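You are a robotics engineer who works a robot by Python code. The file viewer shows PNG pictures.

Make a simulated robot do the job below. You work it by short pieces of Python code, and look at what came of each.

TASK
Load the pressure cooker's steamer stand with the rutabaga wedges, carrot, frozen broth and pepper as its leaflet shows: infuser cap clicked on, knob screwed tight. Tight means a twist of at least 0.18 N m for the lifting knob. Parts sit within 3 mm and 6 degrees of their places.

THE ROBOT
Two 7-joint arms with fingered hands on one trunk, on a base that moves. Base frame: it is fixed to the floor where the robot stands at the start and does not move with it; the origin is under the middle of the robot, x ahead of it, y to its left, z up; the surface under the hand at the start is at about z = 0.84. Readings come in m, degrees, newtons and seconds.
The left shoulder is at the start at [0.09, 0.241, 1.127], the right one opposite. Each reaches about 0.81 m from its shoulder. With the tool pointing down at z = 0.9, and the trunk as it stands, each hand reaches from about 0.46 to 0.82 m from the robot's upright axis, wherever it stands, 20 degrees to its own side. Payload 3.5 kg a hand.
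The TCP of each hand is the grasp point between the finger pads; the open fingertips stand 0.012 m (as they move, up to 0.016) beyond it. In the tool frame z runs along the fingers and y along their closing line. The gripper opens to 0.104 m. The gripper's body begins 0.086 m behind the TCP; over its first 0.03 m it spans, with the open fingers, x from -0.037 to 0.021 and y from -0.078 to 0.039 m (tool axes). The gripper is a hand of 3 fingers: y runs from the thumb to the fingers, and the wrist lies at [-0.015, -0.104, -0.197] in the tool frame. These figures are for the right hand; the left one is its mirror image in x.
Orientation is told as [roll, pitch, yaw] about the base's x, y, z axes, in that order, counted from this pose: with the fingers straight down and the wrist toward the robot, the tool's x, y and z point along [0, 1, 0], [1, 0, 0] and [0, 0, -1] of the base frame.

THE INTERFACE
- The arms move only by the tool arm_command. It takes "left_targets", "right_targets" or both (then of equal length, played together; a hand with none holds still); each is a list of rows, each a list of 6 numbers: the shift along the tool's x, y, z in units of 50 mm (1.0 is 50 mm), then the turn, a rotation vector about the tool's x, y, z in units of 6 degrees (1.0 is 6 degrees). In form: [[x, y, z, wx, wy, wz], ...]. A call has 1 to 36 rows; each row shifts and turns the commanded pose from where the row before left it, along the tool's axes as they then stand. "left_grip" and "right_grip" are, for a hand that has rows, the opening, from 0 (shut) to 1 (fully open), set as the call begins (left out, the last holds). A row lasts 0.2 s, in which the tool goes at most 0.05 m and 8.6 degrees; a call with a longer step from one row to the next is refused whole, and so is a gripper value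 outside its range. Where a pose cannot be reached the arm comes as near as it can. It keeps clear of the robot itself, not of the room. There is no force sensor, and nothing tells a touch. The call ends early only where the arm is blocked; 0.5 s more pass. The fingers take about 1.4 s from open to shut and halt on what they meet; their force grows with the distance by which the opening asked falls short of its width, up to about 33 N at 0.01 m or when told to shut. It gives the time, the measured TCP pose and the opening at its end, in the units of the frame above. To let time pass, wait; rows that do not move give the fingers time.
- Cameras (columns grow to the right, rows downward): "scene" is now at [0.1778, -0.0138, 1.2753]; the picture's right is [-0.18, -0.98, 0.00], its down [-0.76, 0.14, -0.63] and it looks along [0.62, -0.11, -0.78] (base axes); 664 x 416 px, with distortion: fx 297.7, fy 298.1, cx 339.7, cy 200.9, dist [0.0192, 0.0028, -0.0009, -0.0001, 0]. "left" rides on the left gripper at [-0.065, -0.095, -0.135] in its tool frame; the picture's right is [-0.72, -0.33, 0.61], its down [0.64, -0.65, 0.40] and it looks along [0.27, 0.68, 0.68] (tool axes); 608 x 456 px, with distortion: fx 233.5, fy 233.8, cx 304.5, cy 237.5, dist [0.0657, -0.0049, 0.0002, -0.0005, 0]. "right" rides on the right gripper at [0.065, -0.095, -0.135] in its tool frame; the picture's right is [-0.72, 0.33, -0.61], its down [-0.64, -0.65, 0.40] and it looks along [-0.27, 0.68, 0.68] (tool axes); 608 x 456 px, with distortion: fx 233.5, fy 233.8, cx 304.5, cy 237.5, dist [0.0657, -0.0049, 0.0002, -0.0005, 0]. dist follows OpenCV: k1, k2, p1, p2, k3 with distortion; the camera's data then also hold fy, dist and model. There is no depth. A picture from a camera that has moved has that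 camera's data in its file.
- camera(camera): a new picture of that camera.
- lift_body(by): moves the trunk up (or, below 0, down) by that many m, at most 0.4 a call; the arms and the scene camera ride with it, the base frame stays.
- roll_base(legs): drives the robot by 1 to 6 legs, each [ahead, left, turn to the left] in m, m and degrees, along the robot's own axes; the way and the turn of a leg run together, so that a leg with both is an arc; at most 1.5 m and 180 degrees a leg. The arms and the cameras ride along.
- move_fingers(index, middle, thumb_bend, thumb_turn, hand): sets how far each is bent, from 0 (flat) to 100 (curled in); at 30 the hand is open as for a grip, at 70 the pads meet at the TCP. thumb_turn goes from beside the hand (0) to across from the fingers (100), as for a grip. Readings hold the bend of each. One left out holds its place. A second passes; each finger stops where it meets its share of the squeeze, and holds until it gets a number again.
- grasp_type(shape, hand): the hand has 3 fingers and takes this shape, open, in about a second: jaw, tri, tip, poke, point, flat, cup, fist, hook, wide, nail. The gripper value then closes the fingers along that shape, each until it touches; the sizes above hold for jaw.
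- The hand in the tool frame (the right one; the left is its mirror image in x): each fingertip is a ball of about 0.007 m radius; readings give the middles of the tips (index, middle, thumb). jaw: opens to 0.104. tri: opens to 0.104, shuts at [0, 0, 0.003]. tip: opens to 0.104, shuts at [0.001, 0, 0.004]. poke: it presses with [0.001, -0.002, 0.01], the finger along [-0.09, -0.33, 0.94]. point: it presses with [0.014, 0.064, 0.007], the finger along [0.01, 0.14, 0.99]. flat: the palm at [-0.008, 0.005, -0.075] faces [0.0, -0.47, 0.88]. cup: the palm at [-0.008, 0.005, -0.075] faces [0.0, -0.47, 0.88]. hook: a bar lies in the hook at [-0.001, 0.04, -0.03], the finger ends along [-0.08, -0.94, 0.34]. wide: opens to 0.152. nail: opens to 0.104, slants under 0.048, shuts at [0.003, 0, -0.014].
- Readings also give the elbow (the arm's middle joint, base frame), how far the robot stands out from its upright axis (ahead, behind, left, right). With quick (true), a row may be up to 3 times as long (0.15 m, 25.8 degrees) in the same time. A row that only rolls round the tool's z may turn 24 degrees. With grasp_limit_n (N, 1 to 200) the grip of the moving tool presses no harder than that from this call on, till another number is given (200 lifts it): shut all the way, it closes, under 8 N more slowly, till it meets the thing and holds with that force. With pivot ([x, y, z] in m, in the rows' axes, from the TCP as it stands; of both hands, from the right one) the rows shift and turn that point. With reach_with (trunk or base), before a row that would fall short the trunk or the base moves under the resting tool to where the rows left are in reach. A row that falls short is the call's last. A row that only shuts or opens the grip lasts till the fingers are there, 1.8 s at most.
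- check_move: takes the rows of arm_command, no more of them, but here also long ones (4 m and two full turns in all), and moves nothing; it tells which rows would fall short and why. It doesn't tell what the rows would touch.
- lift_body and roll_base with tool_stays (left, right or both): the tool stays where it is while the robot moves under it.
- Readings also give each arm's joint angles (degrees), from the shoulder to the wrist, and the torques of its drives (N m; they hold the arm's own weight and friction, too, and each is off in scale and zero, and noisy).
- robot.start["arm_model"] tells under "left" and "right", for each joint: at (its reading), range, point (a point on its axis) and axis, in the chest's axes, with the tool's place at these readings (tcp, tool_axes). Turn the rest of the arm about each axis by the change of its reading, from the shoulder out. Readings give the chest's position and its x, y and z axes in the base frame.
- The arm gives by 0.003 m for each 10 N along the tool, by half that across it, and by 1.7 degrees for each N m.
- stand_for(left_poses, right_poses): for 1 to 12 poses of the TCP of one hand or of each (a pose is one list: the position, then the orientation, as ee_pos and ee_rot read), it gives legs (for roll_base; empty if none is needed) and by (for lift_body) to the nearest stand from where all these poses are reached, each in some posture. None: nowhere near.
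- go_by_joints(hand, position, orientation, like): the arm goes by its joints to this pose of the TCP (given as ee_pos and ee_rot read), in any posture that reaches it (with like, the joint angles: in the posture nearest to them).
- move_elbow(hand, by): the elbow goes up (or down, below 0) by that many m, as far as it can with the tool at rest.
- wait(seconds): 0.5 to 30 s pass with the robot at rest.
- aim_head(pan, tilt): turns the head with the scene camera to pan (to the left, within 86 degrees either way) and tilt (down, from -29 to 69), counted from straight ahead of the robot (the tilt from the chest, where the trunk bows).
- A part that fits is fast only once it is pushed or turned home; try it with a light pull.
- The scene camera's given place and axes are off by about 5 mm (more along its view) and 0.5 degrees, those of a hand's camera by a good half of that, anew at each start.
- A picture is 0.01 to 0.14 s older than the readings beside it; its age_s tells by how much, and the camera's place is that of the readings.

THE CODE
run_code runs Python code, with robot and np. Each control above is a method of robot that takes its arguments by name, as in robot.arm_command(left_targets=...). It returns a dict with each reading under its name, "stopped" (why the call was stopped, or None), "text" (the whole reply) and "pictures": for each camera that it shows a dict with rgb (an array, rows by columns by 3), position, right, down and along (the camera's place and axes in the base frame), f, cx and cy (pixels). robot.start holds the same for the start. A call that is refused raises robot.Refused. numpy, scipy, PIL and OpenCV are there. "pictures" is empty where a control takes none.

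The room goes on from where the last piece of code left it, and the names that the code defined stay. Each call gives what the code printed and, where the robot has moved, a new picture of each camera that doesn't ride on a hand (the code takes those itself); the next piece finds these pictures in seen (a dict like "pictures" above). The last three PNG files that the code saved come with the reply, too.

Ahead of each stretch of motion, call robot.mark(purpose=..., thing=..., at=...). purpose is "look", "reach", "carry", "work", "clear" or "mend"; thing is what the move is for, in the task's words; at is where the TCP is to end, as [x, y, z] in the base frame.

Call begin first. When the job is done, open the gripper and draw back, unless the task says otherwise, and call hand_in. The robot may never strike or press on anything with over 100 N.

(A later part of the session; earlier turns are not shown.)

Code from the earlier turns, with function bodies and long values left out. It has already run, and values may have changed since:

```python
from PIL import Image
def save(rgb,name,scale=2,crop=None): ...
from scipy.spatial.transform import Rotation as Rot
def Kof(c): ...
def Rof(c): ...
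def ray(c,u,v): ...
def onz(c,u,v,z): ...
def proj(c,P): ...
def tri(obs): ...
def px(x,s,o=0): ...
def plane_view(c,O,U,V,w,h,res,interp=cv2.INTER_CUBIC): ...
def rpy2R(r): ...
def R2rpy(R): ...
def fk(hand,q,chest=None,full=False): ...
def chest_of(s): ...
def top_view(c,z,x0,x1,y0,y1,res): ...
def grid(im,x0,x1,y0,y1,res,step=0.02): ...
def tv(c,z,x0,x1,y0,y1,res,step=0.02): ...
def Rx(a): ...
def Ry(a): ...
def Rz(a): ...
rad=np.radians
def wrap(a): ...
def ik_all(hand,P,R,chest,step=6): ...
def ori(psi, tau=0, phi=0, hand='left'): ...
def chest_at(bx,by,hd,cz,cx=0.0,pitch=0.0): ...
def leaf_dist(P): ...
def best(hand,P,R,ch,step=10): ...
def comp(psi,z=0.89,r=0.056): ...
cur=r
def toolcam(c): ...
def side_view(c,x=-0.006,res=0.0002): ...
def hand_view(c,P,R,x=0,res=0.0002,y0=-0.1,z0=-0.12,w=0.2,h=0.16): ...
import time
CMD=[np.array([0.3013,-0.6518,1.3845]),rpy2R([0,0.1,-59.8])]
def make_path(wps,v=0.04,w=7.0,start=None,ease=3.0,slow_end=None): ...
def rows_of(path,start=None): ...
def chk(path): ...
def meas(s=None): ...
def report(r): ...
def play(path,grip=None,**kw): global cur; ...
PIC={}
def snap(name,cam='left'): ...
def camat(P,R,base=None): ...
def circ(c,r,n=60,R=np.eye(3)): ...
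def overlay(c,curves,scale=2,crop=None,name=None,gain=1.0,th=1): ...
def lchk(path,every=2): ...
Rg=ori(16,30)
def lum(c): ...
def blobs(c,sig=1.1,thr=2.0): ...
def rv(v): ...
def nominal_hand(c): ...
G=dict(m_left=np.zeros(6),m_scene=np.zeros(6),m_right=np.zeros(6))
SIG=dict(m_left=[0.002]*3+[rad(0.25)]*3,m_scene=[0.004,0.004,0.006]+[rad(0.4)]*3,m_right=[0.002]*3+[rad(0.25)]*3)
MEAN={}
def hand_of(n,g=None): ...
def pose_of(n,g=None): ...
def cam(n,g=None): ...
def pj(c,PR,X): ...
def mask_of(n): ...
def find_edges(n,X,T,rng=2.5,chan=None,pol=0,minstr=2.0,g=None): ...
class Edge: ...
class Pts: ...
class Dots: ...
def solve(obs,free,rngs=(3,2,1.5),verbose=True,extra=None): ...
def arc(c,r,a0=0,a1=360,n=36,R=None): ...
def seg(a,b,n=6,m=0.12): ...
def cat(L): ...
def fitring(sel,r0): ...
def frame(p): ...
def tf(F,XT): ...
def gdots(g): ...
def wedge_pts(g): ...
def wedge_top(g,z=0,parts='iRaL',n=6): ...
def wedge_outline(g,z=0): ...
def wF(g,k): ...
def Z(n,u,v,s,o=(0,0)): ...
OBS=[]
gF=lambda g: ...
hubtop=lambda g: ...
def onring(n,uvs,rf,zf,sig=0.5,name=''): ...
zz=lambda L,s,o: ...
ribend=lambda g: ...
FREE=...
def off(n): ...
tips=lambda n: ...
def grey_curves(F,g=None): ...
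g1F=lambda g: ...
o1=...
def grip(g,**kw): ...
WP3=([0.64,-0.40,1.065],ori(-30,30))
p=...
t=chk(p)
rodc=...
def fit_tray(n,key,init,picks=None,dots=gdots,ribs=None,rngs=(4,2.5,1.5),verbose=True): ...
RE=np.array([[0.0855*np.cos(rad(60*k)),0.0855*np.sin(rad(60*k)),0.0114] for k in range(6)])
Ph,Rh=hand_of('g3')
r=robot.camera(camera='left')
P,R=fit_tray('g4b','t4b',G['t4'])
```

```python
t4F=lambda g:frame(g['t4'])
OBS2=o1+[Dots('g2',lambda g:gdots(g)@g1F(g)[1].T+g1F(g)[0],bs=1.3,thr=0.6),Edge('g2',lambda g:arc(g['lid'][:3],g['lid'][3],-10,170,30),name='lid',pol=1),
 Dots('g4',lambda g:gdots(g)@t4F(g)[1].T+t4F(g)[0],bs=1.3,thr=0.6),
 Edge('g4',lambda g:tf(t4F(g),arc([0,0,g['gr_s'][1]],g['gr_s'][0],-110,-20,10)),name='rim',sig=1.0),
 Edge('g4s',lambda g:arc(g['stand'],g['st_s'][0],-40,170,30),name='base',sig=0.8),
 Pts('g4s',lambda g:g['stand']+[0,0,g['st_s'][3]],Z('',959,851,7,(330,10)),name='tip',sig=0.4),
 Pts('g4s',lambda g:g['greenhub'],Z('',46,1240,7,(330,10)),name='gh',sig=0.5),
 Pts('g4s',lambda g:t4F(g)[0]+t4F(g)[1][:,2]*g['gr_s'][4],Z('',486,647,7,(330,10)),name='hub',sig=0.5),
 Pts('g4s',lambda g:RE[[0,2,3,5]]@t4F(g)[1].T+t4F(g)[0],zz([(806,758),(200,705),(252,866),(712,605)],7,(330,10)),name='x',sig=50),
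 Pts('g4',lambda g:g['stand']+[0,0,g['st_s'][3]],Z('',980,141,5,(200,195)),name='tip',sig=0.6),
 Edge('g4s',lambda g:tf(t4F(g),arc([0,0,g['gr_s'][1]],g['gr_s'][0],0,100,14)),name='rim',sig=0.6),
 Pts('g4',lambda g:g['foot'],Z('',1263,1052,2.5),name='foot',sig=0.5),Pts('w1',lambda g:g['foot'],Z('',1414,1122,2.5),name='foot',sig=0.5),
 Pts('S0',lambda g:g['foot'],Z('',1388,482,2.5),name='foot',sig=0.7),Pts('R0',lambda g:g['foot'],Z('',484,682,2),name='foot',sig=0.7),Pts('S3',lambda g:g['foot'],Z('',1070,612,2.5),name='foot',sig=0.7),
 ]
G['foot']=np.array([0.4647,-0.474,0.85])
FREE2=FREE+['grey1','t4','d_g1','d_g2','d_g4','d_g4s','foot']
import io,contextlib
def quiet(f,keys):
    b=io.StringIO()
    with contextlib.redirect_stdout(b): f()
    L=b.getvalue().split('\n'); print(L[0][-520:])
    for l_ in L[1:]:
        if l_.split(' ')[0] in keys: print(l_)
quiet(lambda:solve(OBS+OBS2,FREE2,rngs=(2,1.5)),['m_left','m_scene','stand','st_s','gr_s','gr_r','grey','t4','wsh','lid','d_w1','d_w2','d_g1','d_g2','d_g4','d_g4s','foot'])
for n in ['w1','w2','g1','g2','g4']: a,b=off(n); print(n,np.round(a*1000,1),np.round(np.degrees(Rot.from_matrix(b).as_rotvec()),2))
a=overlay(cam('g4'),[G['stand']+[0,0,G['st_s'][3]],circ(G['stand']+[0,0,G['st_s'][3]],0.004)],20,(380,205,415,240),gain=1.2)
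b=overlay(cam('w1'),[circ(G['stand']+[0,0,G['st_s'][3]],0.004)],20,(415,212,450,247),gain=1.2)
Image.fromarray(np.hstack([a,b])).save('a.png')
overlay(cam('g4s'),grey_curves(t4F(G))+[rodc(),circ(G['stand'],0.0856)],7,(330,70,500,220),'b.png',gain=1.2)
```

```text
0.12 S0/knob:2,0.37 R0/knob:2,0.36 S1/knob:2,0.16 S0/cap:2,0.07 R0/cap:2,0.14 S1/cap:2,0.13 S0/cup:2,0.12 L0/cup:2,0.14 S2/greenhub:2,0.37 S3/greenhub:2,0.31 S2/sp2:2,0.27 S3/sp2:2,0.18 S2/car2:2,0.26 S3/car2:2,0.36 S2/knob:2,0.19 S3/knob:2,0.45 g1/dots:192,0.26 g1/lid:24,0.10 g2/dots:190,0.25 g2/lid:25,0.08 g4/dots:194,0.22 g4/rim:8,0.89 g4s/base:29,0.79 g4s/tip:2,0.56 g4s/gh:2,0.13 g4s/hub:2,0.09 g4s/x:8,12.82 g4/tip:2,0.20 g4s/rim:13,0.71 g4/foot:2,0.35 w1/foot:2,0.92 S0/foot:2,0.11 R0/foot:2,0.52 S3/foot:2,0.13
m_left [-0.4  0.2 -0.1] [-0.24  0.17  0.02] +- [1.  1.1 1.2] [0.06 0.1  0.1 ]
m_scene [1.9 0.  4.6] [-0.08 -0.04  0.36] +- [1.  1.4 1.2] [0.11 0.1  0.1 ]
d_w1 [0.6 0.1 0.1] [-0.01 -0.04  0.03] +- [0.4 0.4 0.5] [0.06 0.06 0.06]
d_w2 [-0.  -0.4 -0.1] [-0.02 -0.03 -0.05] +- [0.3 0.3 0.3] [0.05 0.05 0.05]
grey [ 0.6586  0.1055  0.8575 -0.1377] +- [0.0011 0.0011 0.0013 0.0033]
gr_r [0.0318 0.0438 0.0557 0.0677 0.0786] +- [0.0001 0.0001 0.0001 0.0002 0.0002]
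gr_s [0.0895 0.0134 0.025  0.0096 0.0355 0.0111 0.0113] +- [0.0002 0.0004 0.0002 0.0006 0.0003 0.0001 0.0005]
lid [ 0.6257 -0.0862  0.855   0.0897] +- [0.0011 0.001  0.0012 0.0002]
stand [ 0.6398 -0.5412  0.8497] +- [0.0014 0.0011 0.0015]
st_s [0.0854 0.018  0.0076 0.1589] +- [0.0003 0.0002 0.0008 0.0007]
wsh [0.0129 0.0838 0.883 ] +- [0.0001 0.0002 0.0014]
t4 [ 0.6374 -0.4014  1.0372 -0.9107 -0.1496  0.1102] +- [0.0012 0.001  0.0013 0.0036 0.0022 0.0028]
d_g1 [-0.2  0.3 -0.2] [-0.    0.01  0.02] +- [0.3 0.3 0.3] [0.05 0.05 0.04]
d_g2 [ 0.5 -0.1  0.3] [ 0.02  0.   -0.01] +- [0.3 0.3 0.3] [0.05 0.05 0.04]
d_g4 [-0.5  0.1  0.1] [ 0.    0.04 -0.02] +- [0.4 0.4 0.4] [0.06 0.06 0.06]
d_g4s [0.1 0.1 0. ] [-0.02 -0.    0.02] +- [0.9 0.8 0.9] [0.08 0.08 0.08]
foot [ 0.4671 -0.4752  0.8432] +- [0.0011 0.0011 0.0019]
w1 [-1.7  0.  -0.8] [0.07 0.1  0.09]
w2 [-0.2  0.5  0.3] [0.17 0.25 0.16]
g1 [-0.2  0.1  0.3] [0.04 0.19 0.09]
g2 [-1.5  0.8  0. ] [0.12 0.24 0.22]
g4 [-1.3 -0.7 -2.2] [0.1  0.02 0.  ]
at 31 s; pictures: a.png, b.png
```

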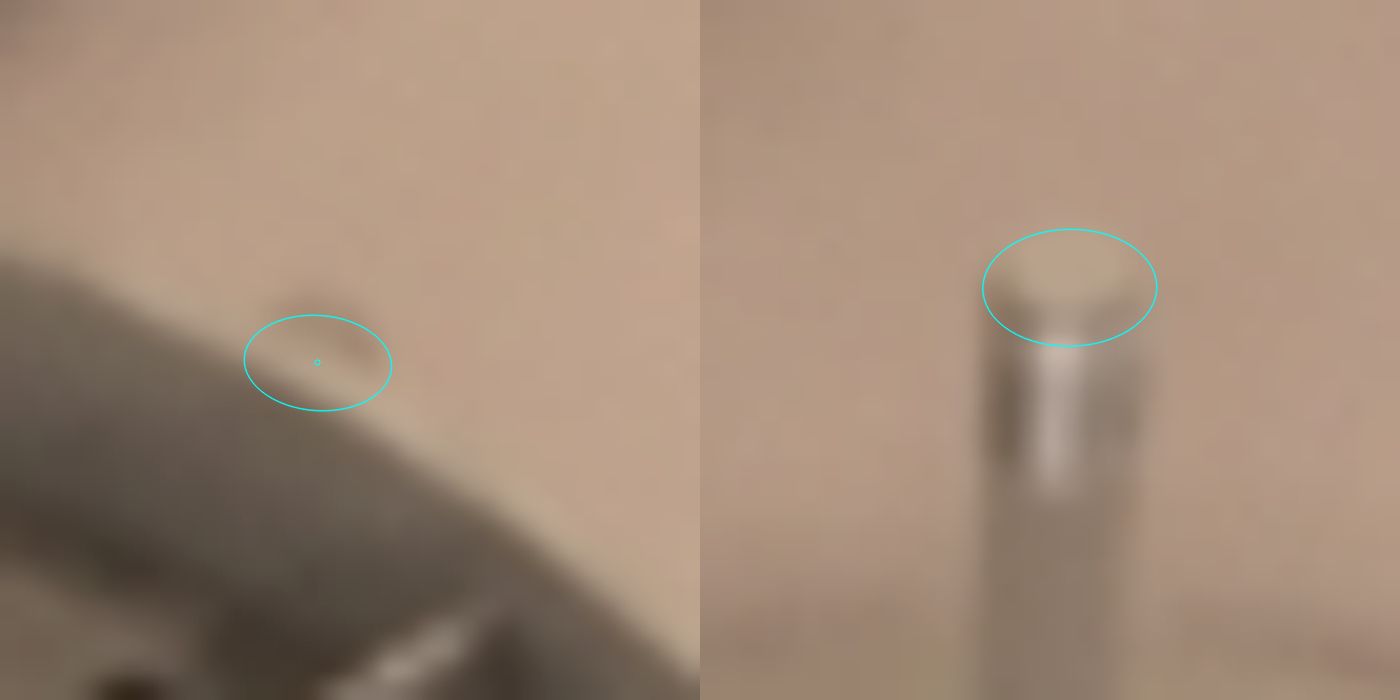

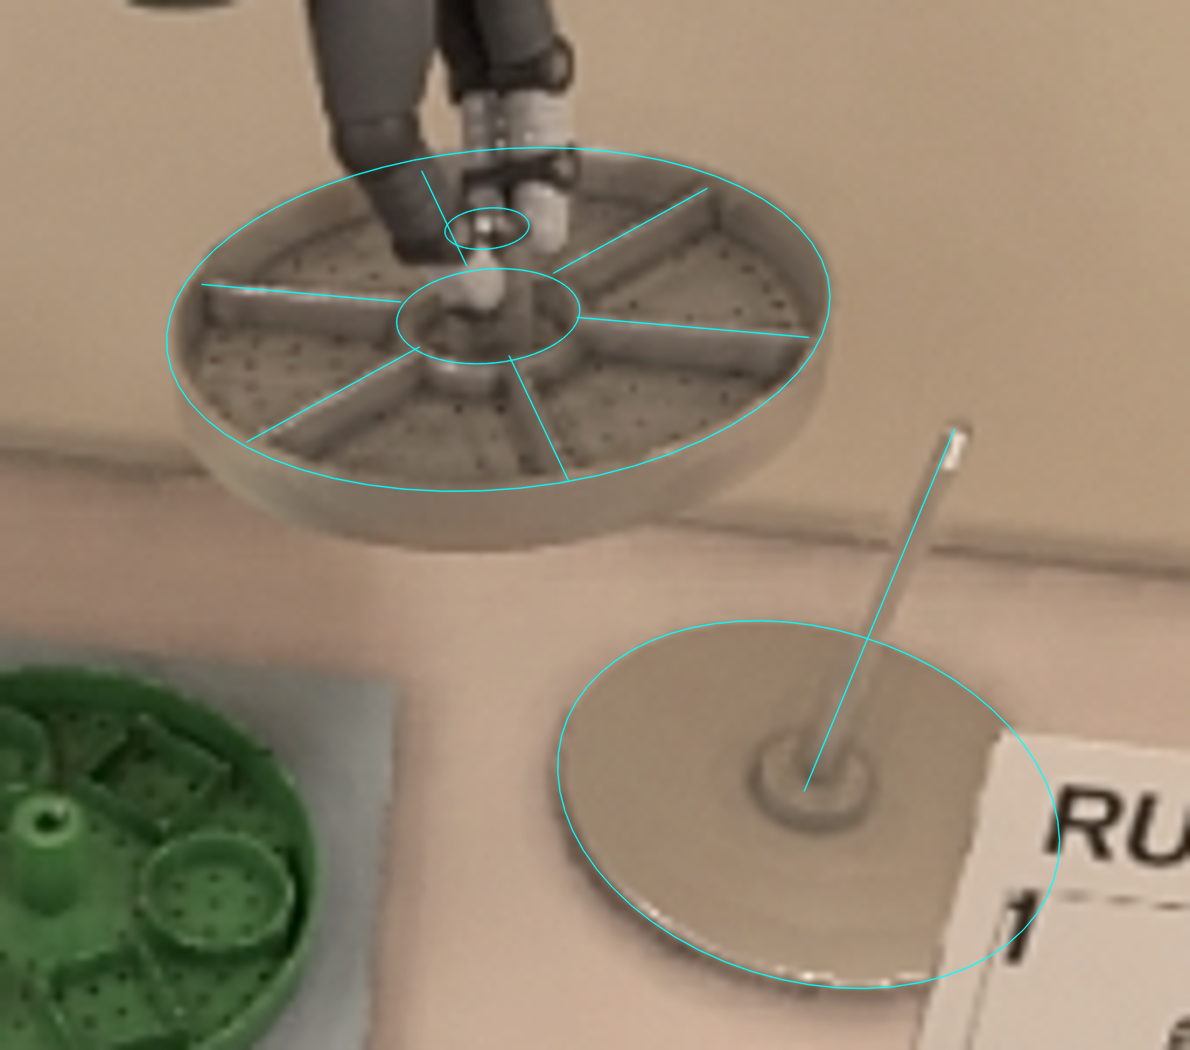

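```python
def cyl_sil(n,Pf,rf,z0,z1,k=8,sides=(1,-1)):
    cp=pose_of(n)[0]
    def f(g):
        P=Pf(g); d=P[:2]-cp[:2]; D=np.linalg.norm(d); d=d/D; r=rf(g); L=[]
        for s in sides:
            nrm=np.array([-d[1],d[0]])*s*np.sqrt(1-(r/D)**2)-d*r/D
            a=np.r_[P[:2]+r*nrm,P[2]+z0]; b=np.r_[P[:2]+r*nrm,P[2]+z1]
            L.append(seg(b,a,k,0) if s>0 else seg(a,b,k,0))
        return cat(L)
    return f
G['rodr']=np.array([0.0038,0.0042])
ROD=[Edge('w1',cyl_sil('w1',lambda g:g['stand'],lambda g:g['rodr'][0],0.05,0.14,12),name='rod',pol=-1,sig=0.4,minstr=1.5)]
for n in ['S0','S1','S3','g4s']: ROD.append(Edge(n,cyl_sil(n,lambda g:g['stand'],lambda g:g['rodr'][1],0.095 if n!='S1' else 0.07,0.14,8),name='rod',pol=-1,sig=0.4,minstr=1.5))
for o in OBS+OBS2:
    if o.name=='base': o.sig=2.5
    if o.name=='boss' and isinstance(o,Pts): o.sig=1.5
OBS2=[o for o in OBS2 if o.name!='x']
quiet(lambda:solve(OBS+OBS2+ROD,FREE2+['rodr'],rngs=(1.5,1.0)),['m_left','m_scene','stand','st_s','rodr','t4','d_w1','d_g4','d_g4s','foot'])
overlay(cam('g4s'),grey_curves(t4F(G))+[rodc(),circ(G['stand'],0.0856)],7,(330,70,500,220),'b.png',gain=1.2)
def level_hand(n,F,yaw_extra=0):
    # hand orientation that makes the held thing's z axis vertical, and the thing's pose in the hand
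    Ph,Rh=hand_of(n); nz=F[1][:,2]; ax=np.cross(nz,[0,0,1]); Rl=rv(ax/np.linalg.norm(ax)*np.arcsin(np.linalg.norm(ax)))
    return Rz(rad(yaw_extra))@Rl@Rh,Rh.T@(F[0]-Ph)
Rn,pin=level_hand('g4',t4F(G),-2.5); print(R2rpy(Rn),pin)
```

```text
7 R0/cap:2,0.15 S1/cap:2,0.15 S0/cup:2,0.10 L0/cup:2,0.12 S2/greenhub:2,0.47 S3/greenhub:2,0.33 S2/sp2:2,0.26 S3/sp2:2,0.17 S2/car2:2,0.25 S3/car2:2,0.33 S2/knob:2,0.20 S3/knob:2,0.41 g1/dots:182,0.16 g1/lid:24,0.09 g2/dots:184,0.19 g2/lid:25,0.09 g4/dots:194,0.22 g4/rim:7,0.71 g4s/base:25,0.36 g4s/tip:2,0.35 g4s/gh:2,0.20 g4s/hub:2,0.17 g4/tip:2,0.18 g4s/rim:12,0.52 g4/foot:2,0.35 w1/foot:2,0.54 S0/foot:2,0.04 R0/foot:2,0.49 S3/foot:2,0.22 w1/rod:24,0.13 S0/rod:16,0.06 S1/rod:16,0.10 S3/rod:16,0.15 g4s/rod:16,0.44
m_left [-1.1  0.2 -0.3] [-0.2   0.14  0.06] +- [1.  1.1 1.2] [0.06 0.09 0.1 ]
m_scene [1.7 0.3 4.3] [-0.01 -0.01  0.4 ] +- [1.1 1.4 1.3] [0.12 0.1  0.1 ]
d_w1 [ 0.6 -0.2 -0.2] [-0.01 -0.05  0.03] +- [0.4 0.4 0.5] [0.06 0.05 0.06]
stand [ 0.6397 -0.5419  0.8504] +- [0.0015 0.0012 0.0018]
st_s [0.0852 0.018  0.0073 0.1587] +- [0.0006 0.0002 0.0014 0.001 ]
t4 [ 0.6374 -0.4018  1.0379 -0.9111 -0.1493  0.1091] +- [0.0012 0.0011 0.0013 0.0035 0.0022 0.0028]
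d_g4 [-0.5  0.2  0.2] [ 0.01  0.04 -0.02] +- [0.4 0.4 0.4] [0.06 0.06 0.06]
d_g4s [ 0.2  0.1 -0.1] [-0.01 -0.    0.03] +- [0.9 0.8 0.9] [0.09 0.08 0.08]
foot [ 0.4673 -0.4753  0.8438] +- [0.0011 0.001  0.0018]
rodr [0.0038 0.0038] +- [0.0001 0.0001]
[-19.5413  -1.1967 -32.6227] [ 0.0111 -0.0022  0.0274]
at 31 s; pictures: b.png
```

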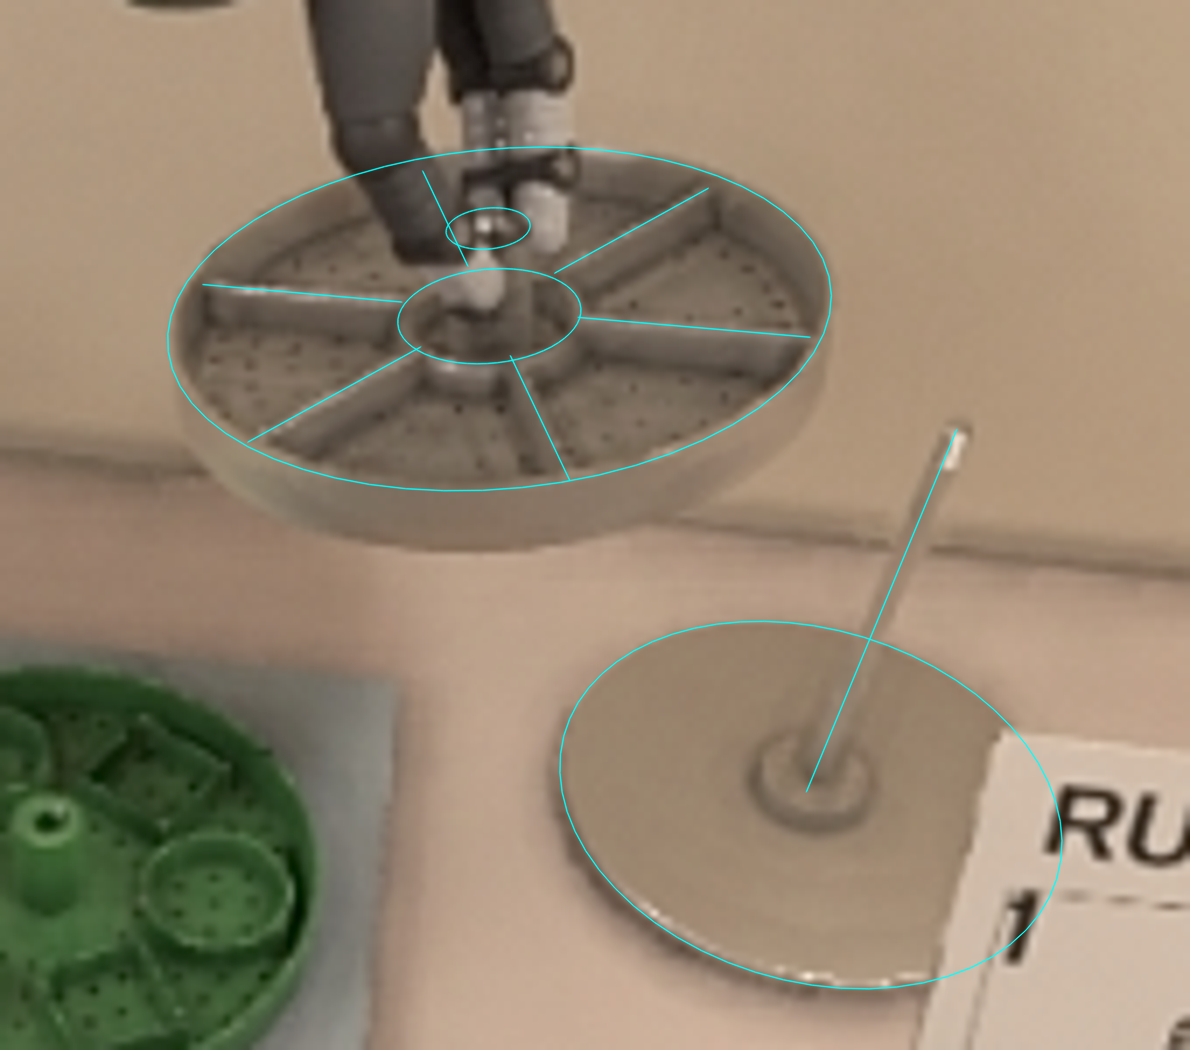

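```python
dP,dR=off('g4')
ST=G['stand'].copy(); TIP=ST[2]+G['st_s'][3]
tgt=np.r_[ST[:2],TIP+0.012]-Rn@pin+dP*0.7
mid=0.15*CMD[0]+0.85*tgt; mid[2]=tgt[2]+0.008
p=make_path([(mid,dR@Rn),(tgt,dR@Rn)],v=0.025,w=3); t=chk(p)
robot.mark(purpose='carry',thing='grey steamer tray',at=list(map(float,tgt)))
play(p); snap('g5'); snap('g5s','scene'); print(cur['left_fingertips'])
Ph,Rh=hand_of('g5'); P0=Ph+Rh@pin
P,R=fit_tray('g5','t5',[*P0,G['t4'][3]+rad(-2.5),0,0],rngs=(5,3,2,1.5))
overlay(cam('g5'),grey_curves((P,R))+[G['foot']],2.5,None,'a.png',gain=1.2)
overlay(cam('g5s'),grey_curves((P,R))+[rodc(),circ(G['stand'],0.0856)],8,(395,60,545,220),'b.png',gain=1.2)
```

```text
10 rows; every row is in reach | left fingertips at the last pose, as now bent (base frame): [[0.646, -0.557, 1.05], [0.656, -0.544, 1.043], [0.627, -0.537, 1.048]]
t 33.5 stopped None pos [ 0.6422 -0.5459  1.0482] dP(mm) [ 2.8 -1.6 -0.9] dR [ 0.02 -0.1   0.02] gap 0.0129 bend [67.0, 66.0, 64.0, 100.0]
   q [-35.6, 129.5, 12.3, 104.8, 59.2, -22.9, 105.5] elbow [0.5446, -0.1949, 1.3919] chest z 1.2614 tq [10.14, 5.25, 6.66, -2.9, -0.25, 0.25, 0.05]
[[-0.0072, 0.0123, 0.0028], [0.0114, 0.0124, 0.0044], [-0.0001, -0.0147, 0.002]]
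g5/dots:196,0.23
t5 [ 0.6402 -0.5454  1.0195 -0.9304 -0.0346  0.0262] +- [0.     0.     0.0001 0.0007 0.0017 0.0025]
centre [ 0.6402 -0.5454  1.0195] normal [0.0262 0.0346 0.9991] tilt 2.49 yaw -53.3 | in hand [ 0.0096 -0.0024  0.0279] [-0.2914  0.0252 -0.9563]
at 34 s; pictures: scene, a.png, b.png
```

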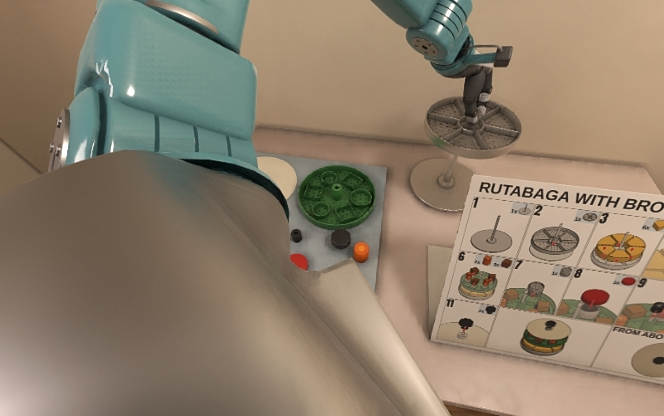

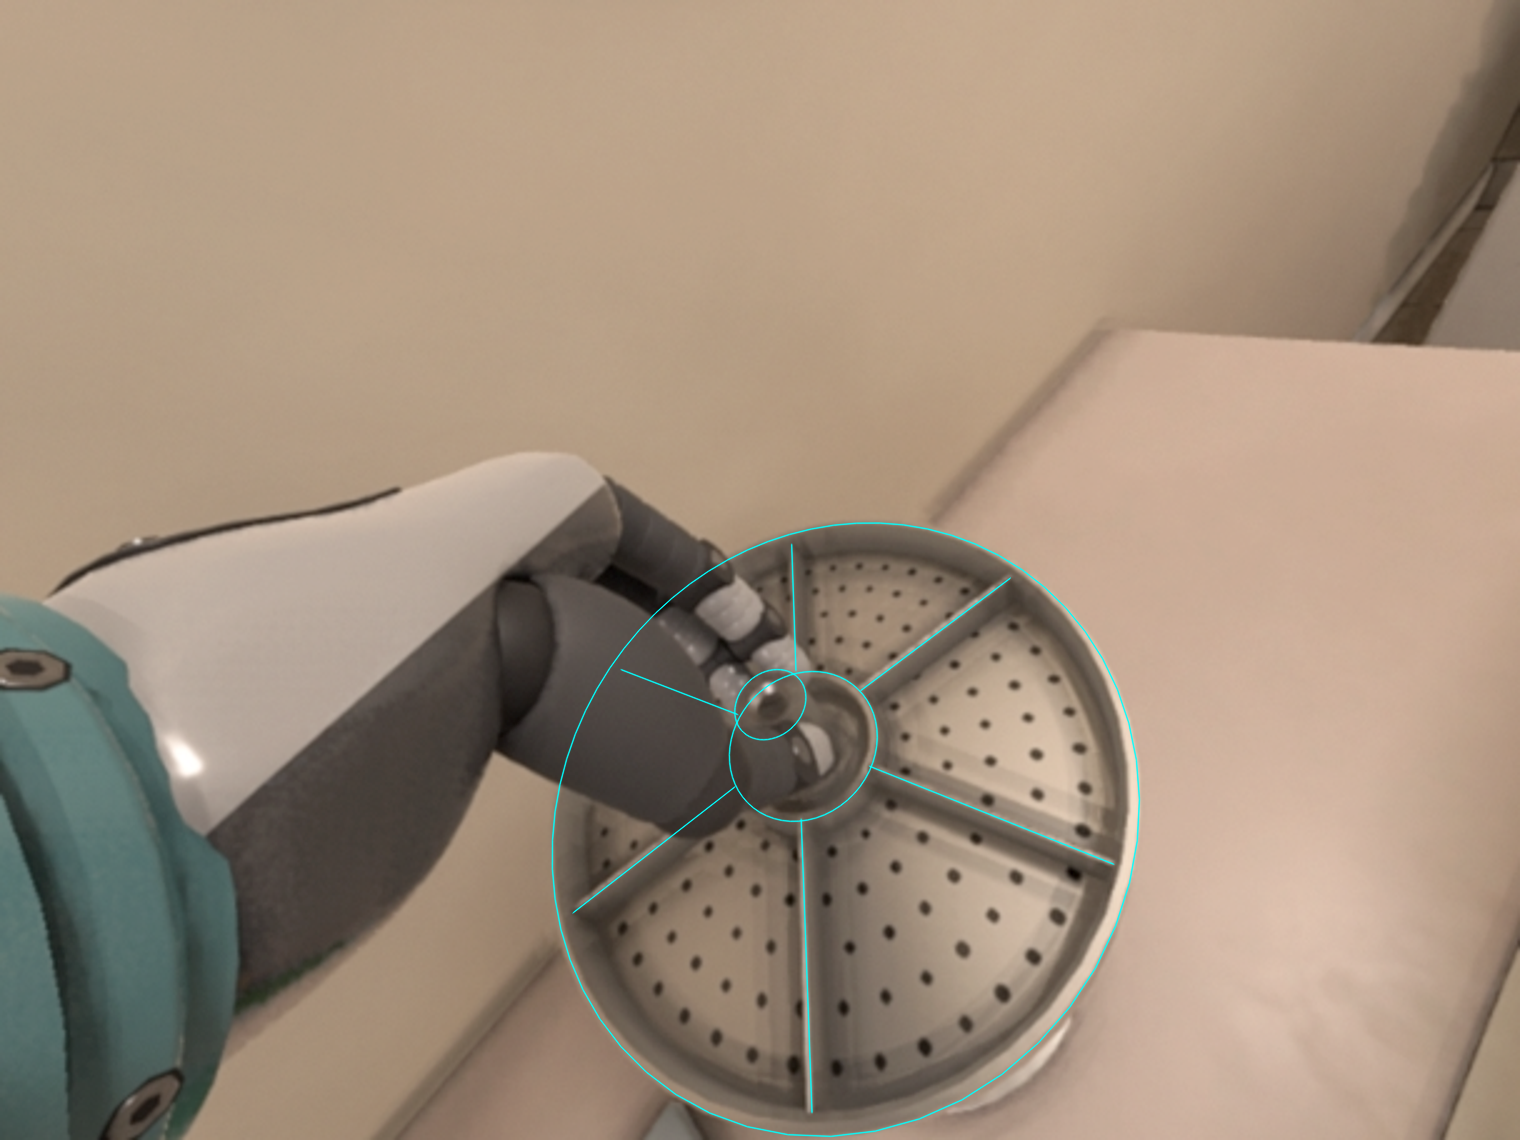

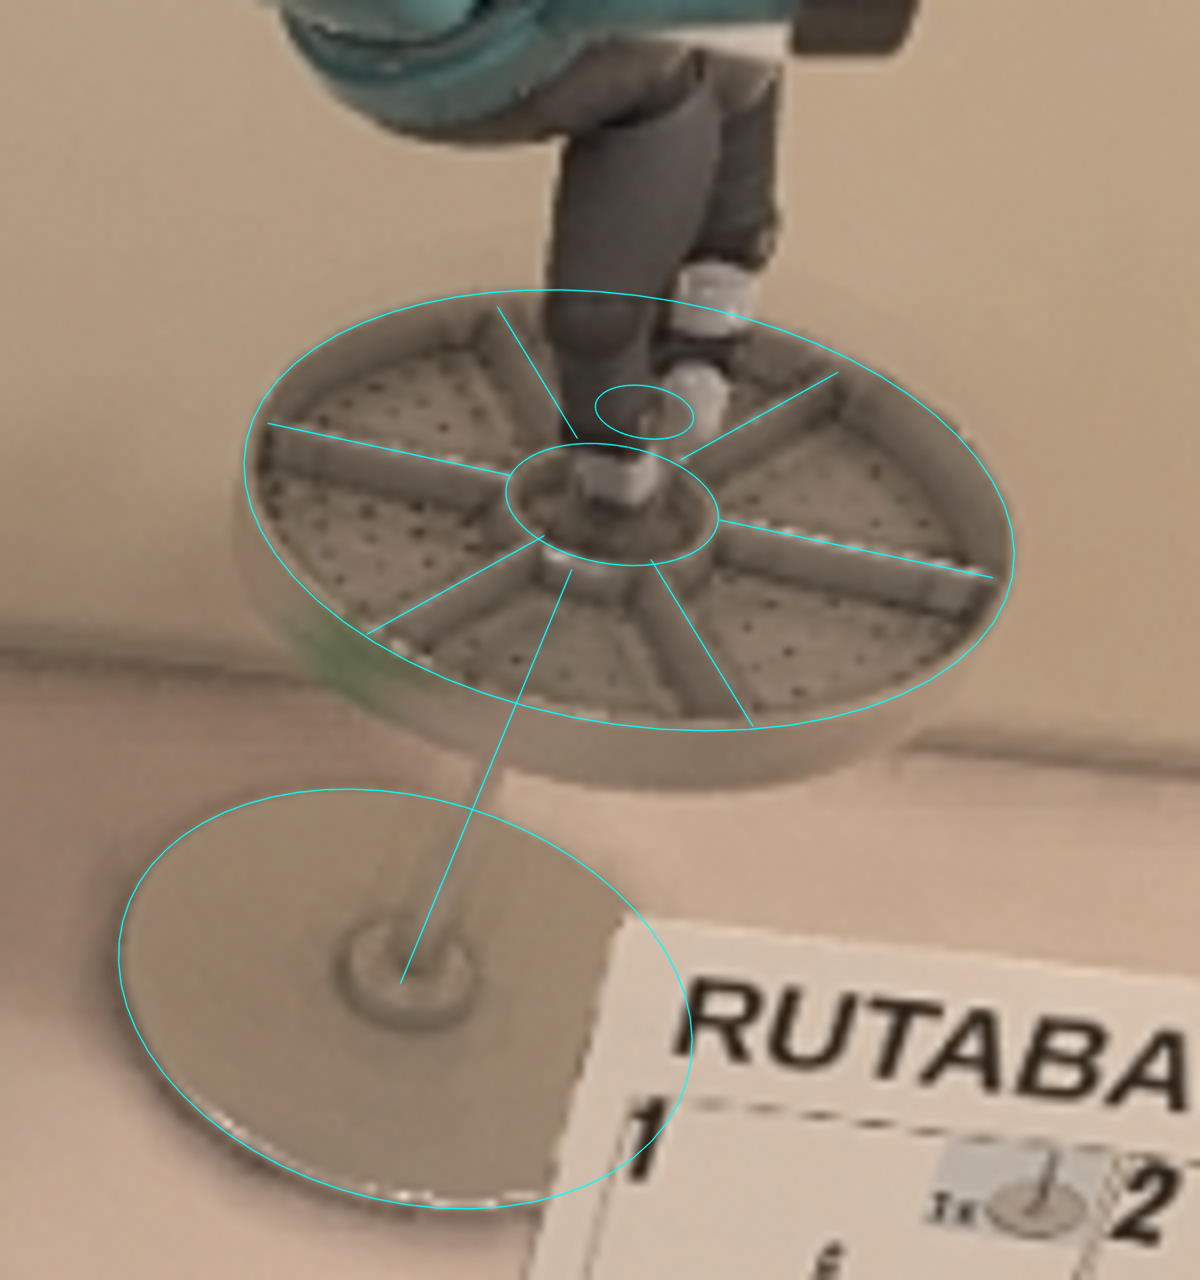

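```python
t5F=lambda g:frame(g['t5'])
G['matBR']=np.array([0.686,-0.403,0.853]); G['matang']=np.array([rad(-7.7)])
def mat_edges(g,a=0.02,b=0.02,n=5,which='br'):
    P=g['matBR']; u=np.array([np.cos(g['matang'][0]),np.sin(g['matang'][0]),0]); v=np.array([-u[1],u[0],0]); L=[]
    if 'r' in which: L.append(seg(P-u*a,P-u*0.004,n,0))
    if 'b' in which: L.append(seg(P+v*0.004,P+v*b,n,0))
    return cat(L)
BLUE=[-1,0,1]
MAT=[Edge('S0',lambda g:mat_edges(g,0.15,0.03,8),name='mat',chan=BLUE,pol=1,minstr=1.5),Edge('S3',lambda g:mat_edges(g,0.2,0.2,10),name='mat',chan=BLUE,pol=1,minstr=1.5),
 Edge('w1',lambda g:mat_edges(g,0.12,0.15,14),name='mat',chan=BLUE,pol=1,minstr=1.5),Edge('g4s',lambda g:mat_edges(g,0.2,0.2,10),name='mat',chan=BLUE,pol=1,minstr=1.5),
 Edge('R0',lambda g:mat_edges(g,0.2,0.2,10),name='mat',chan=BLUE,pol=1,minstr=1.5),Edge('S2',lambda g:mat_edges(g,0.2,0.2,10),name='mat',chan=BLUE,pol=1,minstr=1.5)]
solve(MAT,['matBR','matang'],rngs=(6,3,1.5))
G['gr_b']=np.array([-0.004,0.0895])
def base_arc(g,a0,a1,n=12): return arc(g['stand'],g['st_s'][0],a0,a1,n)
def tray_scene(n,F):
    return [Edge(n,lambda g:tf(F(g),arc([0,0,g['gr_s'][1]],g['gr_s'][0],-95,-35,10)),name='rimR',sig=0.4,pol=-1),Edge(n,lambda g:tf(F(g),arc([0,0,g['gr_s'][1]],g['gr_s'][0],20,70,10)),name='rimL',sig=0.4,pol=-1)]
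def world_arc(F,z,r,a0,a1,n):
    P,R=F; nz=R[:,2]; ax=np.cross([0,0,1],nz); Rl=rv(ax)
    return arc(P+nz*z,r,a0,a1,n,Rl)
def tray_scene(n,F):
    return [Edge(n,lambda g:world_arc(F(g),g['gr_s'][1],g['gr_s'][0],-105,-35,12),name='rimR',sig=0.4,pol=-1),Edge(n,lambda g:world_arc(F(g),g['gr_s'][1],g['gr_s'][0],15,75,12),name='rimL',sig=0.4,pol=-1)]
O5=[Dots('g5',lambda g:gdots(g)@t5F(g)[1].T+t5F(g)[0],bs=1.3,thr=0.6)]+tray_scene('g5s',t5F)+[
 Edge('g5',lambda g:mat_edges(g,0.012,0.012,4),name='mat',chan=BLUE,pol=1,minstr=1.5),
 Edge('g5s',lambda g:mat_edges(g,0.2,0.2,10),name='mat',chan=BLUE,pol=1,minstr=1.5),
 Edge('g5s',cyl_sil('g5s',lambda g:g['stand'],lambda g:g['rodr'][1],0.07,0.085,4),name='rod',pol=-1,sig=0.4,minstr=1.5),
 Edge('g5s',lambda g:base_arc(g,-40,170,30),name='base',sig=1.5),
 Pts('g5s',lambda g:g['greenhub'],Z('',46,1240,7,(330,10)),name='gh',sig=1.0)]
solve(O5,['t5','d_g5','d_g5s'],rngs=(2.5,1.5))
print(off('g5')[0],G['t5'][:3]-G['stand'])
a=overlay(cam('g5'),[circ(G['stand'],G['st_s'][0],200),mat_edges(G,0.03,0.03,2,'r')[0],mat_edges(G,0.03,0.03,2,'b')[0]],8,(250,390,450,456),gain=1.2)
b=overlay(cam('w1'),[circ(G['stand'],G['st_s'][0],200),mat_edges(G,0.03,0.03,2,'r')[0],mat_edges(G,0.03,0.03,2,'b')[0]],8,(320,290,520,366),gain=1.2)
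Image.fromarray(np.vstack([a,b])).save('a.png')
overlay(cam('g5s'),grey_curves(t5F(G))+[rodc(),circ(G['stand'],0.0856)],8,(395,80,545,220),'b.png',gain=1.2)
```

```text
S0/mat:16,0.21 S3/mat:20,0.24 w1/mat:18,0.27 g4s/mat:20,0.22 R0/mat:20,0.32 S2/mat:20,0.28
matBR [ 0.6898 -0.403   0.8507] +- [0.0004 0.0002 0.0004]
matang [-0.1355] +- [0.0019]
g5/dots:196,0.23 g5s/rimR:12,0.70 g5s/rimL:12,0.38 g5/mat:4,0.36 g5s/mat:20,0.16 g5s/rod:8,0.48 g5s/base:29,0.29 g5s/gh:2,0.26
t5 [ 0.6398 -0.5454  1.0193 -0.9299 -0.0341  0.026 ] +- [0.0003 0.0003 0.0004 0.0012 0.0019 0.0026]
d_g5 [-0.4  0.  -0.2] [0.   0.02 0.02] +- [0.3 0.3 0.4] [0.06 0.06 0.06]
d_g5s [-0.3  0.4  0.1] [0.01 0.02 0.01] +- [0.8 0.8 0.8] [0.07 0.06 0.07]
[-0.002   0.0019  0.0002] [ 0.0001 -0.0035  0.1689]
at 34 s; pictures: a.png, b.png
```

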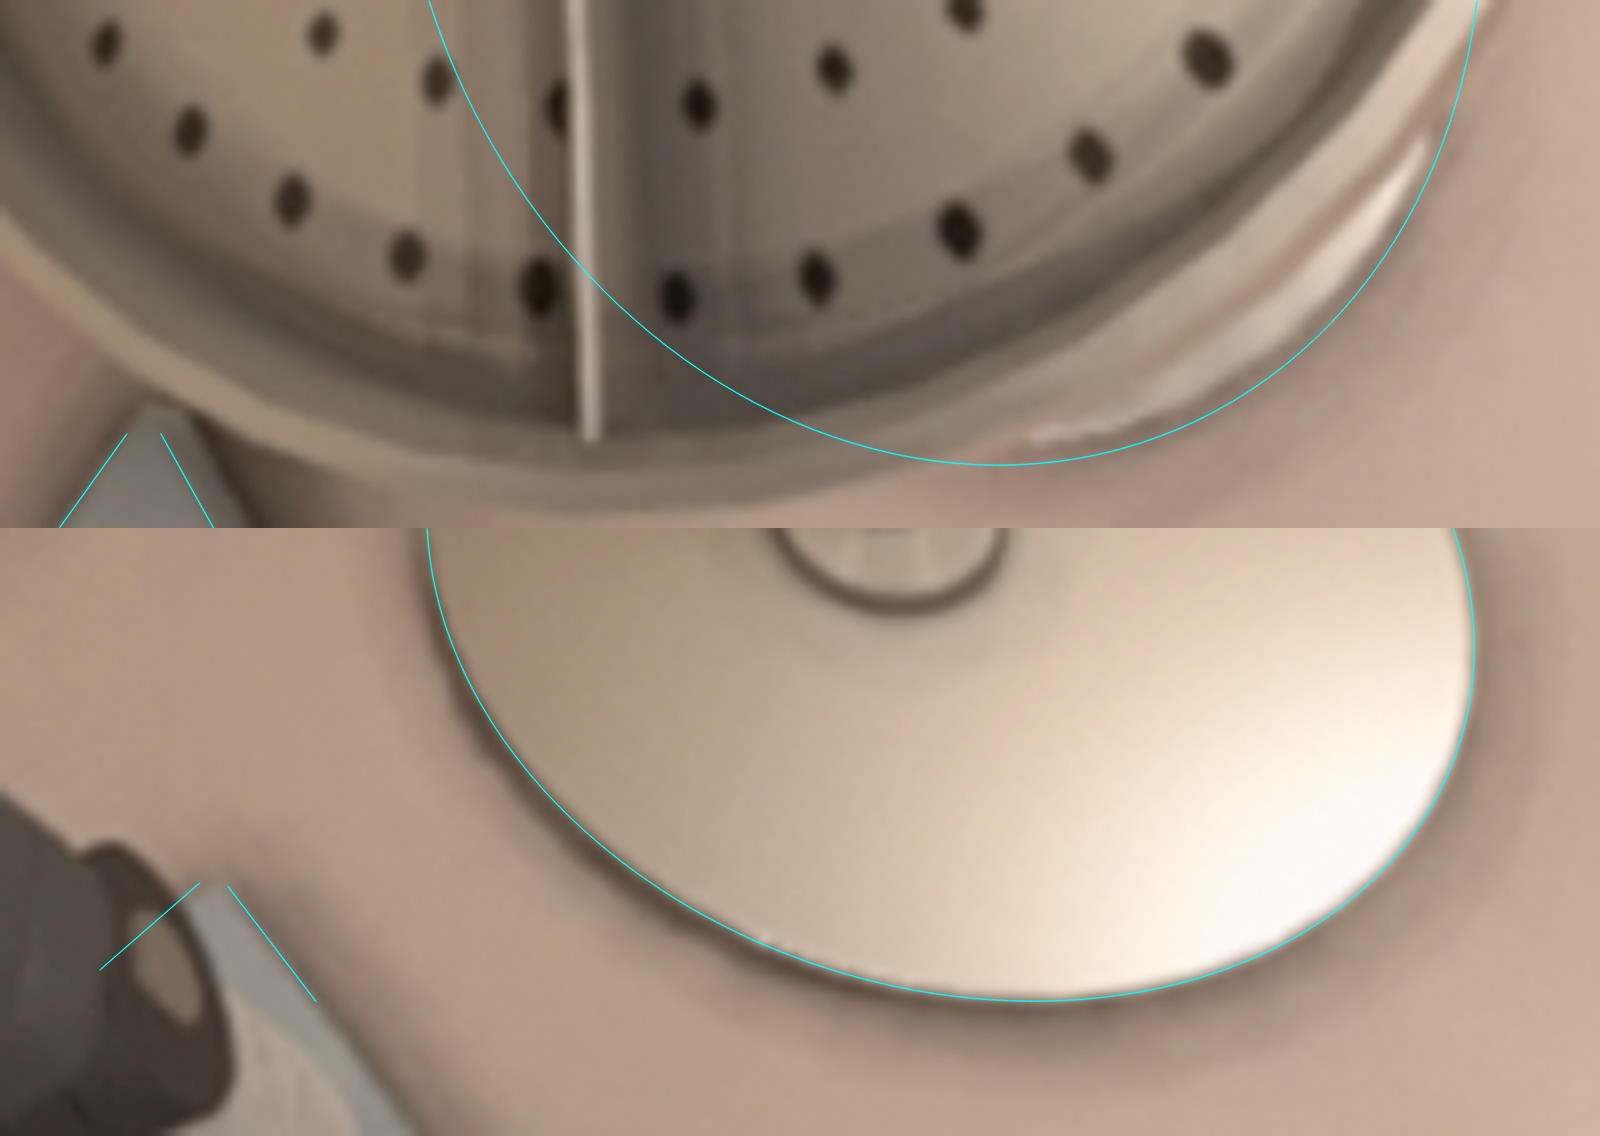

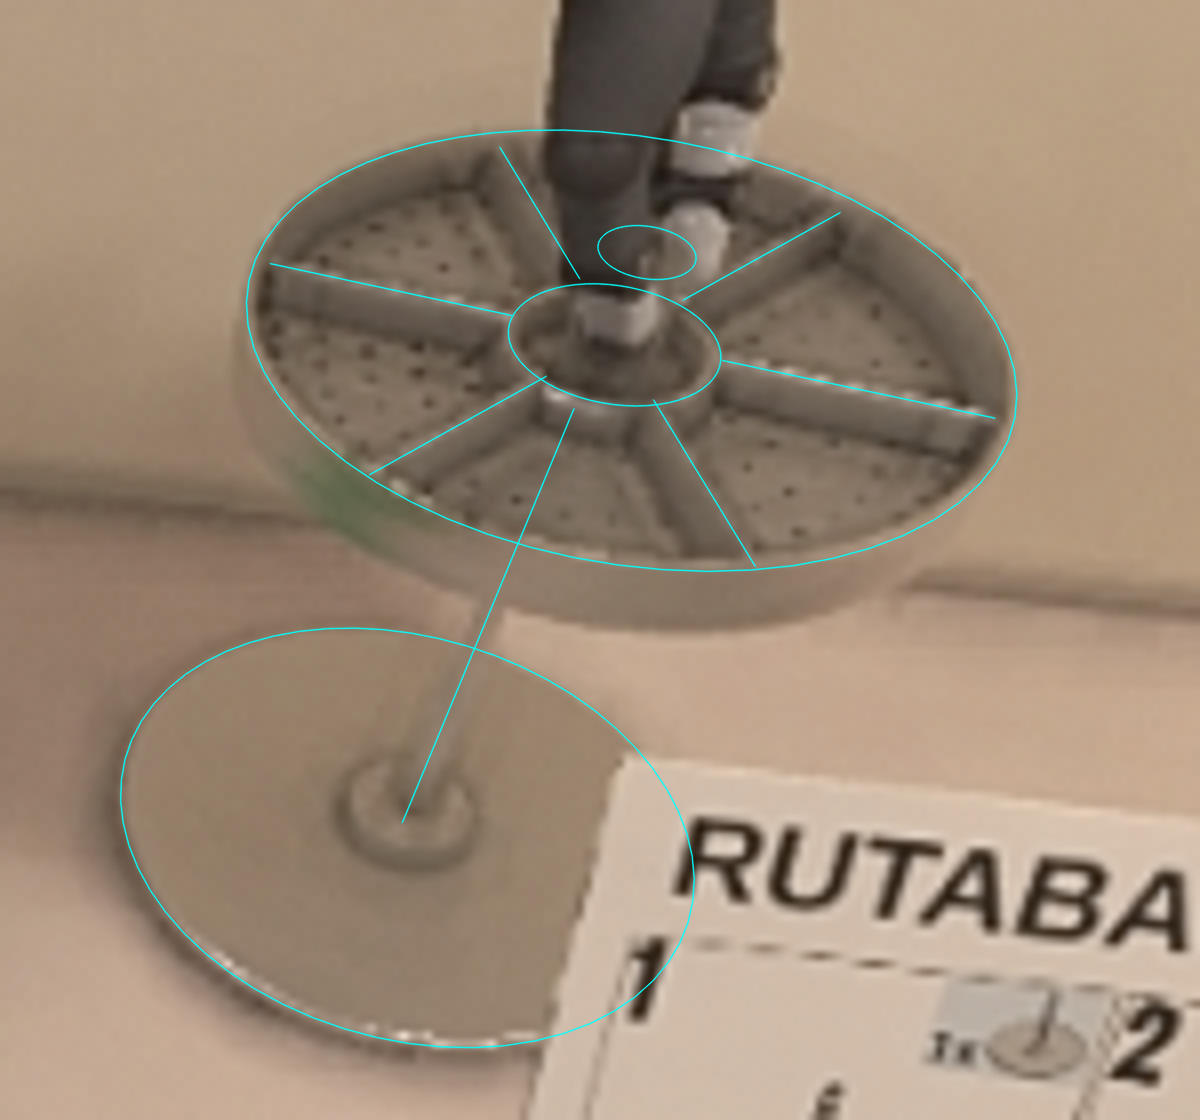

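```python
def line2(key,z,s0,s1,n=12,flip=False):
    def f(g):
        p=g[key]; a=np.array([p[0],p[1],z(g)]); 
        return seg(*( (a+s0*np.array([np.cos(p[2]),np.sin(p[2]),0]),a+s1*np.array([np.cos(p[2]),np.sin(p[2]),0]))[::-1 if flip else 1]),n,0)
    return f
tz=lambda g:g['foot'][2]
def mkline(key,n,uv0,uv1,z):
    a=onz(cam(n),*uv0,z); b=onz(cam(n),*uv1,z); G[key]=np.array([a[0],a[1],np.arctan2(b[1]-a[1],b[0]-a[0])]); SIG[key]=[0.02,0.02,0.05]; MEAN[key]=G[key].copy(); print(key,G[key],np.linalg.norm(b-a))
mkline('footline','g4',Z('',1263,1052,2.5),Z('',1500,612,2.5),0.8438)
mkline('rightedge','g5',Z('',1130,330,2.5),Z('',1510,350,2.5),0.8438)
G['rb']=np.array([0.085])
LIN=[Edge('g4',line2('footline',tz,0.01,0.25),name='fl',chan=[1,-1.2,0.2],minstr=1.0,sig=0.7),Edge('g5',line2('footline',tz,0.05,0.2,20),name='fl',chan=[1,-1.2,0.2],minstr=1.0,sig=0.7),Edge('w1',line2('footline',tz,0.005,0.08,10),name='fl',chan=[1,-1.2,0.2],minstr=1.0,sig=0.7),
 Edge('g4',line2('rightedge',tz,0.02,0.35),name='re',sig=0.5),Edge('g5',line2('rightedge',tz,0.02,0.35),name='re',sig=0.5),Edge('w1',line2('rightedge',tz,0.02,0.2),name='re',sig=0.5),Edge('L3',line2('rightedge',tz,0.42,0.6),name='re',sig=0.7),
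 Edge('w1',lambda g:arc(g['stand'],g['rb'][0],110,230,20),name='rb',pol=1,sig=0.4),Edge('g5',lambda g:arc(g['stand'],g['rb'][0],150,185,10),name='rb',pol=1,sig=0.4)]
for n in ['w1','w2','g1','g2','g4','g5']:
    SIG['d_'+n]=[0.001]*3+[rad(0.06)]*3
O5=[o for o in O5 if not(o.name=='mat' and o.n=='g5')]+[Edge('g5',lambda g:mat_edges(g,0.012,0.018,5,'b'),name='mat',chan=BLUE,pol=1,minstr=1.5)]
FREE3=FREE2+['rodr','t5','d_g5','d_g5s','matBR','matang','footline','rightedge','rb']
quiet(lambda:solve(OBS+OBS2+ROD+MAT+O5+LIN,FREE3,rngs=(3,1.5)),['m_left','m_scene','stand','st_s','t4','t5','d_w1','d_g4','d_g5','d_g5s','foot','rb'])
for n in ['w1','w2','g1','g2','g4','g5']: a,b=off(n); print(n,np.round(a*1000,1),np.round(np.degrees(Rot.from_matrix(b).as_rotvec()),2),'reading-true',np.round((PIC[n]['meas'][0]-hand_of(n)[0])*1000,1))
print(G['t5'][:3]-G['stand'])
overlay(cam('g5'),[circ(G['stand'],G['rb'][0],200),line2('footline',tz,0,0.3)(G)[0],line2('rightedge',tz,0,0.5)(G)[0]],2.5,None,'a.png',gain=1.2)
overlay(cam('g5s'),grey_curves(t5F(G))+[rodc(),circ(G['stand'],0.0856)],8,(395,80,545,220),'b.png',gain=1.2)
```

```text
footline [ 0.4676 -0.4755 -1.6992] 0.3308547493800248
rightedge [ 0.6945 -1.0506  3.0149] 0.21233080223665332
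3 g4/tip:2,0.83 g4s/rim:13,0.70 g4/foot:2,0.26 w1/foot:2,0.29 S0/foot:2,0.15 R0/foot:2,0.54 S3/foot:2,0.23 w1/rod:24,0.13 S0/rod:16,0.08 S1/rod:16,0.42 S3/rod:16,0.15 g4s/rod:16,0.44 S0/mat:16,0.07 S3/mat:20,0.16 w1/mat:18,0.20 g4s/mat:20,0.18 R0/mat:20,0.24 S2/mat:20,0.18 g5/dots:196,0.23 g5s/rimR:12,0.67 g5s/rimL:12,0.38 g5s/mat:20,0.14 g5s/rod:8,0.51 g5s/base:29,0.28 g5s/gh:2,0.28 g5/mat:4,0.31 g4/fl:11,0.75 g5/fl:4,1.79 w1/fl:6,0.67 g4/re:8,0.09 g5/re:7,0.09 w1/re:3,0.13 L3/re:12,0.17 w1/rb:20,0.17 g5/rb:9,0.29
m_left [-0.4  0.5 -0.7] [-0.25  0.1   0.01] +- [1.  1.1 1.3] [0.06 0.09 0.09]
m_scene [ 1.1 -0.3  4.1] [-0.05 -0.02  0.34] +- [1.  1.4 1.3] [0.1  0.09 0.09]
d_w1 [ 1.3 -0.3  0.2] [-0.02 -0.04  0.05] +- [0.5 0.5 0.6] [0.05 0.05 0.05]
stand [ 0.6416 -0.542   0.8491] +- [0.0014 0.0011 0.0017]
st_s [0.0859 0.0181 0.0072 0.1592] +- [0.0005 0.0002 0.0008 0.0009]
t4 [ 0.6376 -0.4008  1.0383 -0.91   -0.1493  0.1096] +- [0.0013 0.0011 0.0014 0.0034 0.0021 0.0028]
d_g4 [-0.8  0.5  0.4] [-0.    0.04 -0.03] +- [0.6 0.6 0.6] [0.05 0.06 0.06]
foot [ 0.468  -0.4748  0.8436] +- [0.0011 0.001  0.0018]
t5 [ 0.6401 -0.5443  1.0201 -0.9288 -0.0337  0.0261] +- [0.0013 0.0011 0.0014 0.0034 0.0021 0.0028]
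d_g5 [-0.7  0.4  0.4] [ 0.03 -0.    0.01] +- [0.6 0.6 0.6] [0.05 0.06 0.06]
d_g5s [-0.2  0.4  0. ] [0.   0.01 0.02] +- [0.9 0.8 0.9] [0.08 0.07 0.08]
rb [0.0852] +- [0.0003]
w1 [-2.5  0.4 -1. ] [0.07 0.1  0.07] reading-true [-0.6 -0.2  0. ]
w2 [-0.4  0.6  0.5] [0.17 0.25 0.15] reading-true [-0.2  0.4 -0.3]
g1 [-0.4  0.1  0.4] [0.06 0.19 0.09] reading-true [-0.3 -1.4  0. ]
g2 [-1.7  0.8  0.1] [0.12 0.25 0.23] reading-true [-0.6 -0.5 -0.9]
g4 [-0.9 -1.  -2.5] [0.11 0.02 0.02] reading-true [ 0.9  0.  -0.4]
g5 [-1.7  1.5 -0.3] [0.01 0.13 0.02] reading-true [ 1.1 -0.1 -1.2]
[-0.0015 -0.0024  0.171 ]
at 34 s; pictures: a.png, b.png
```

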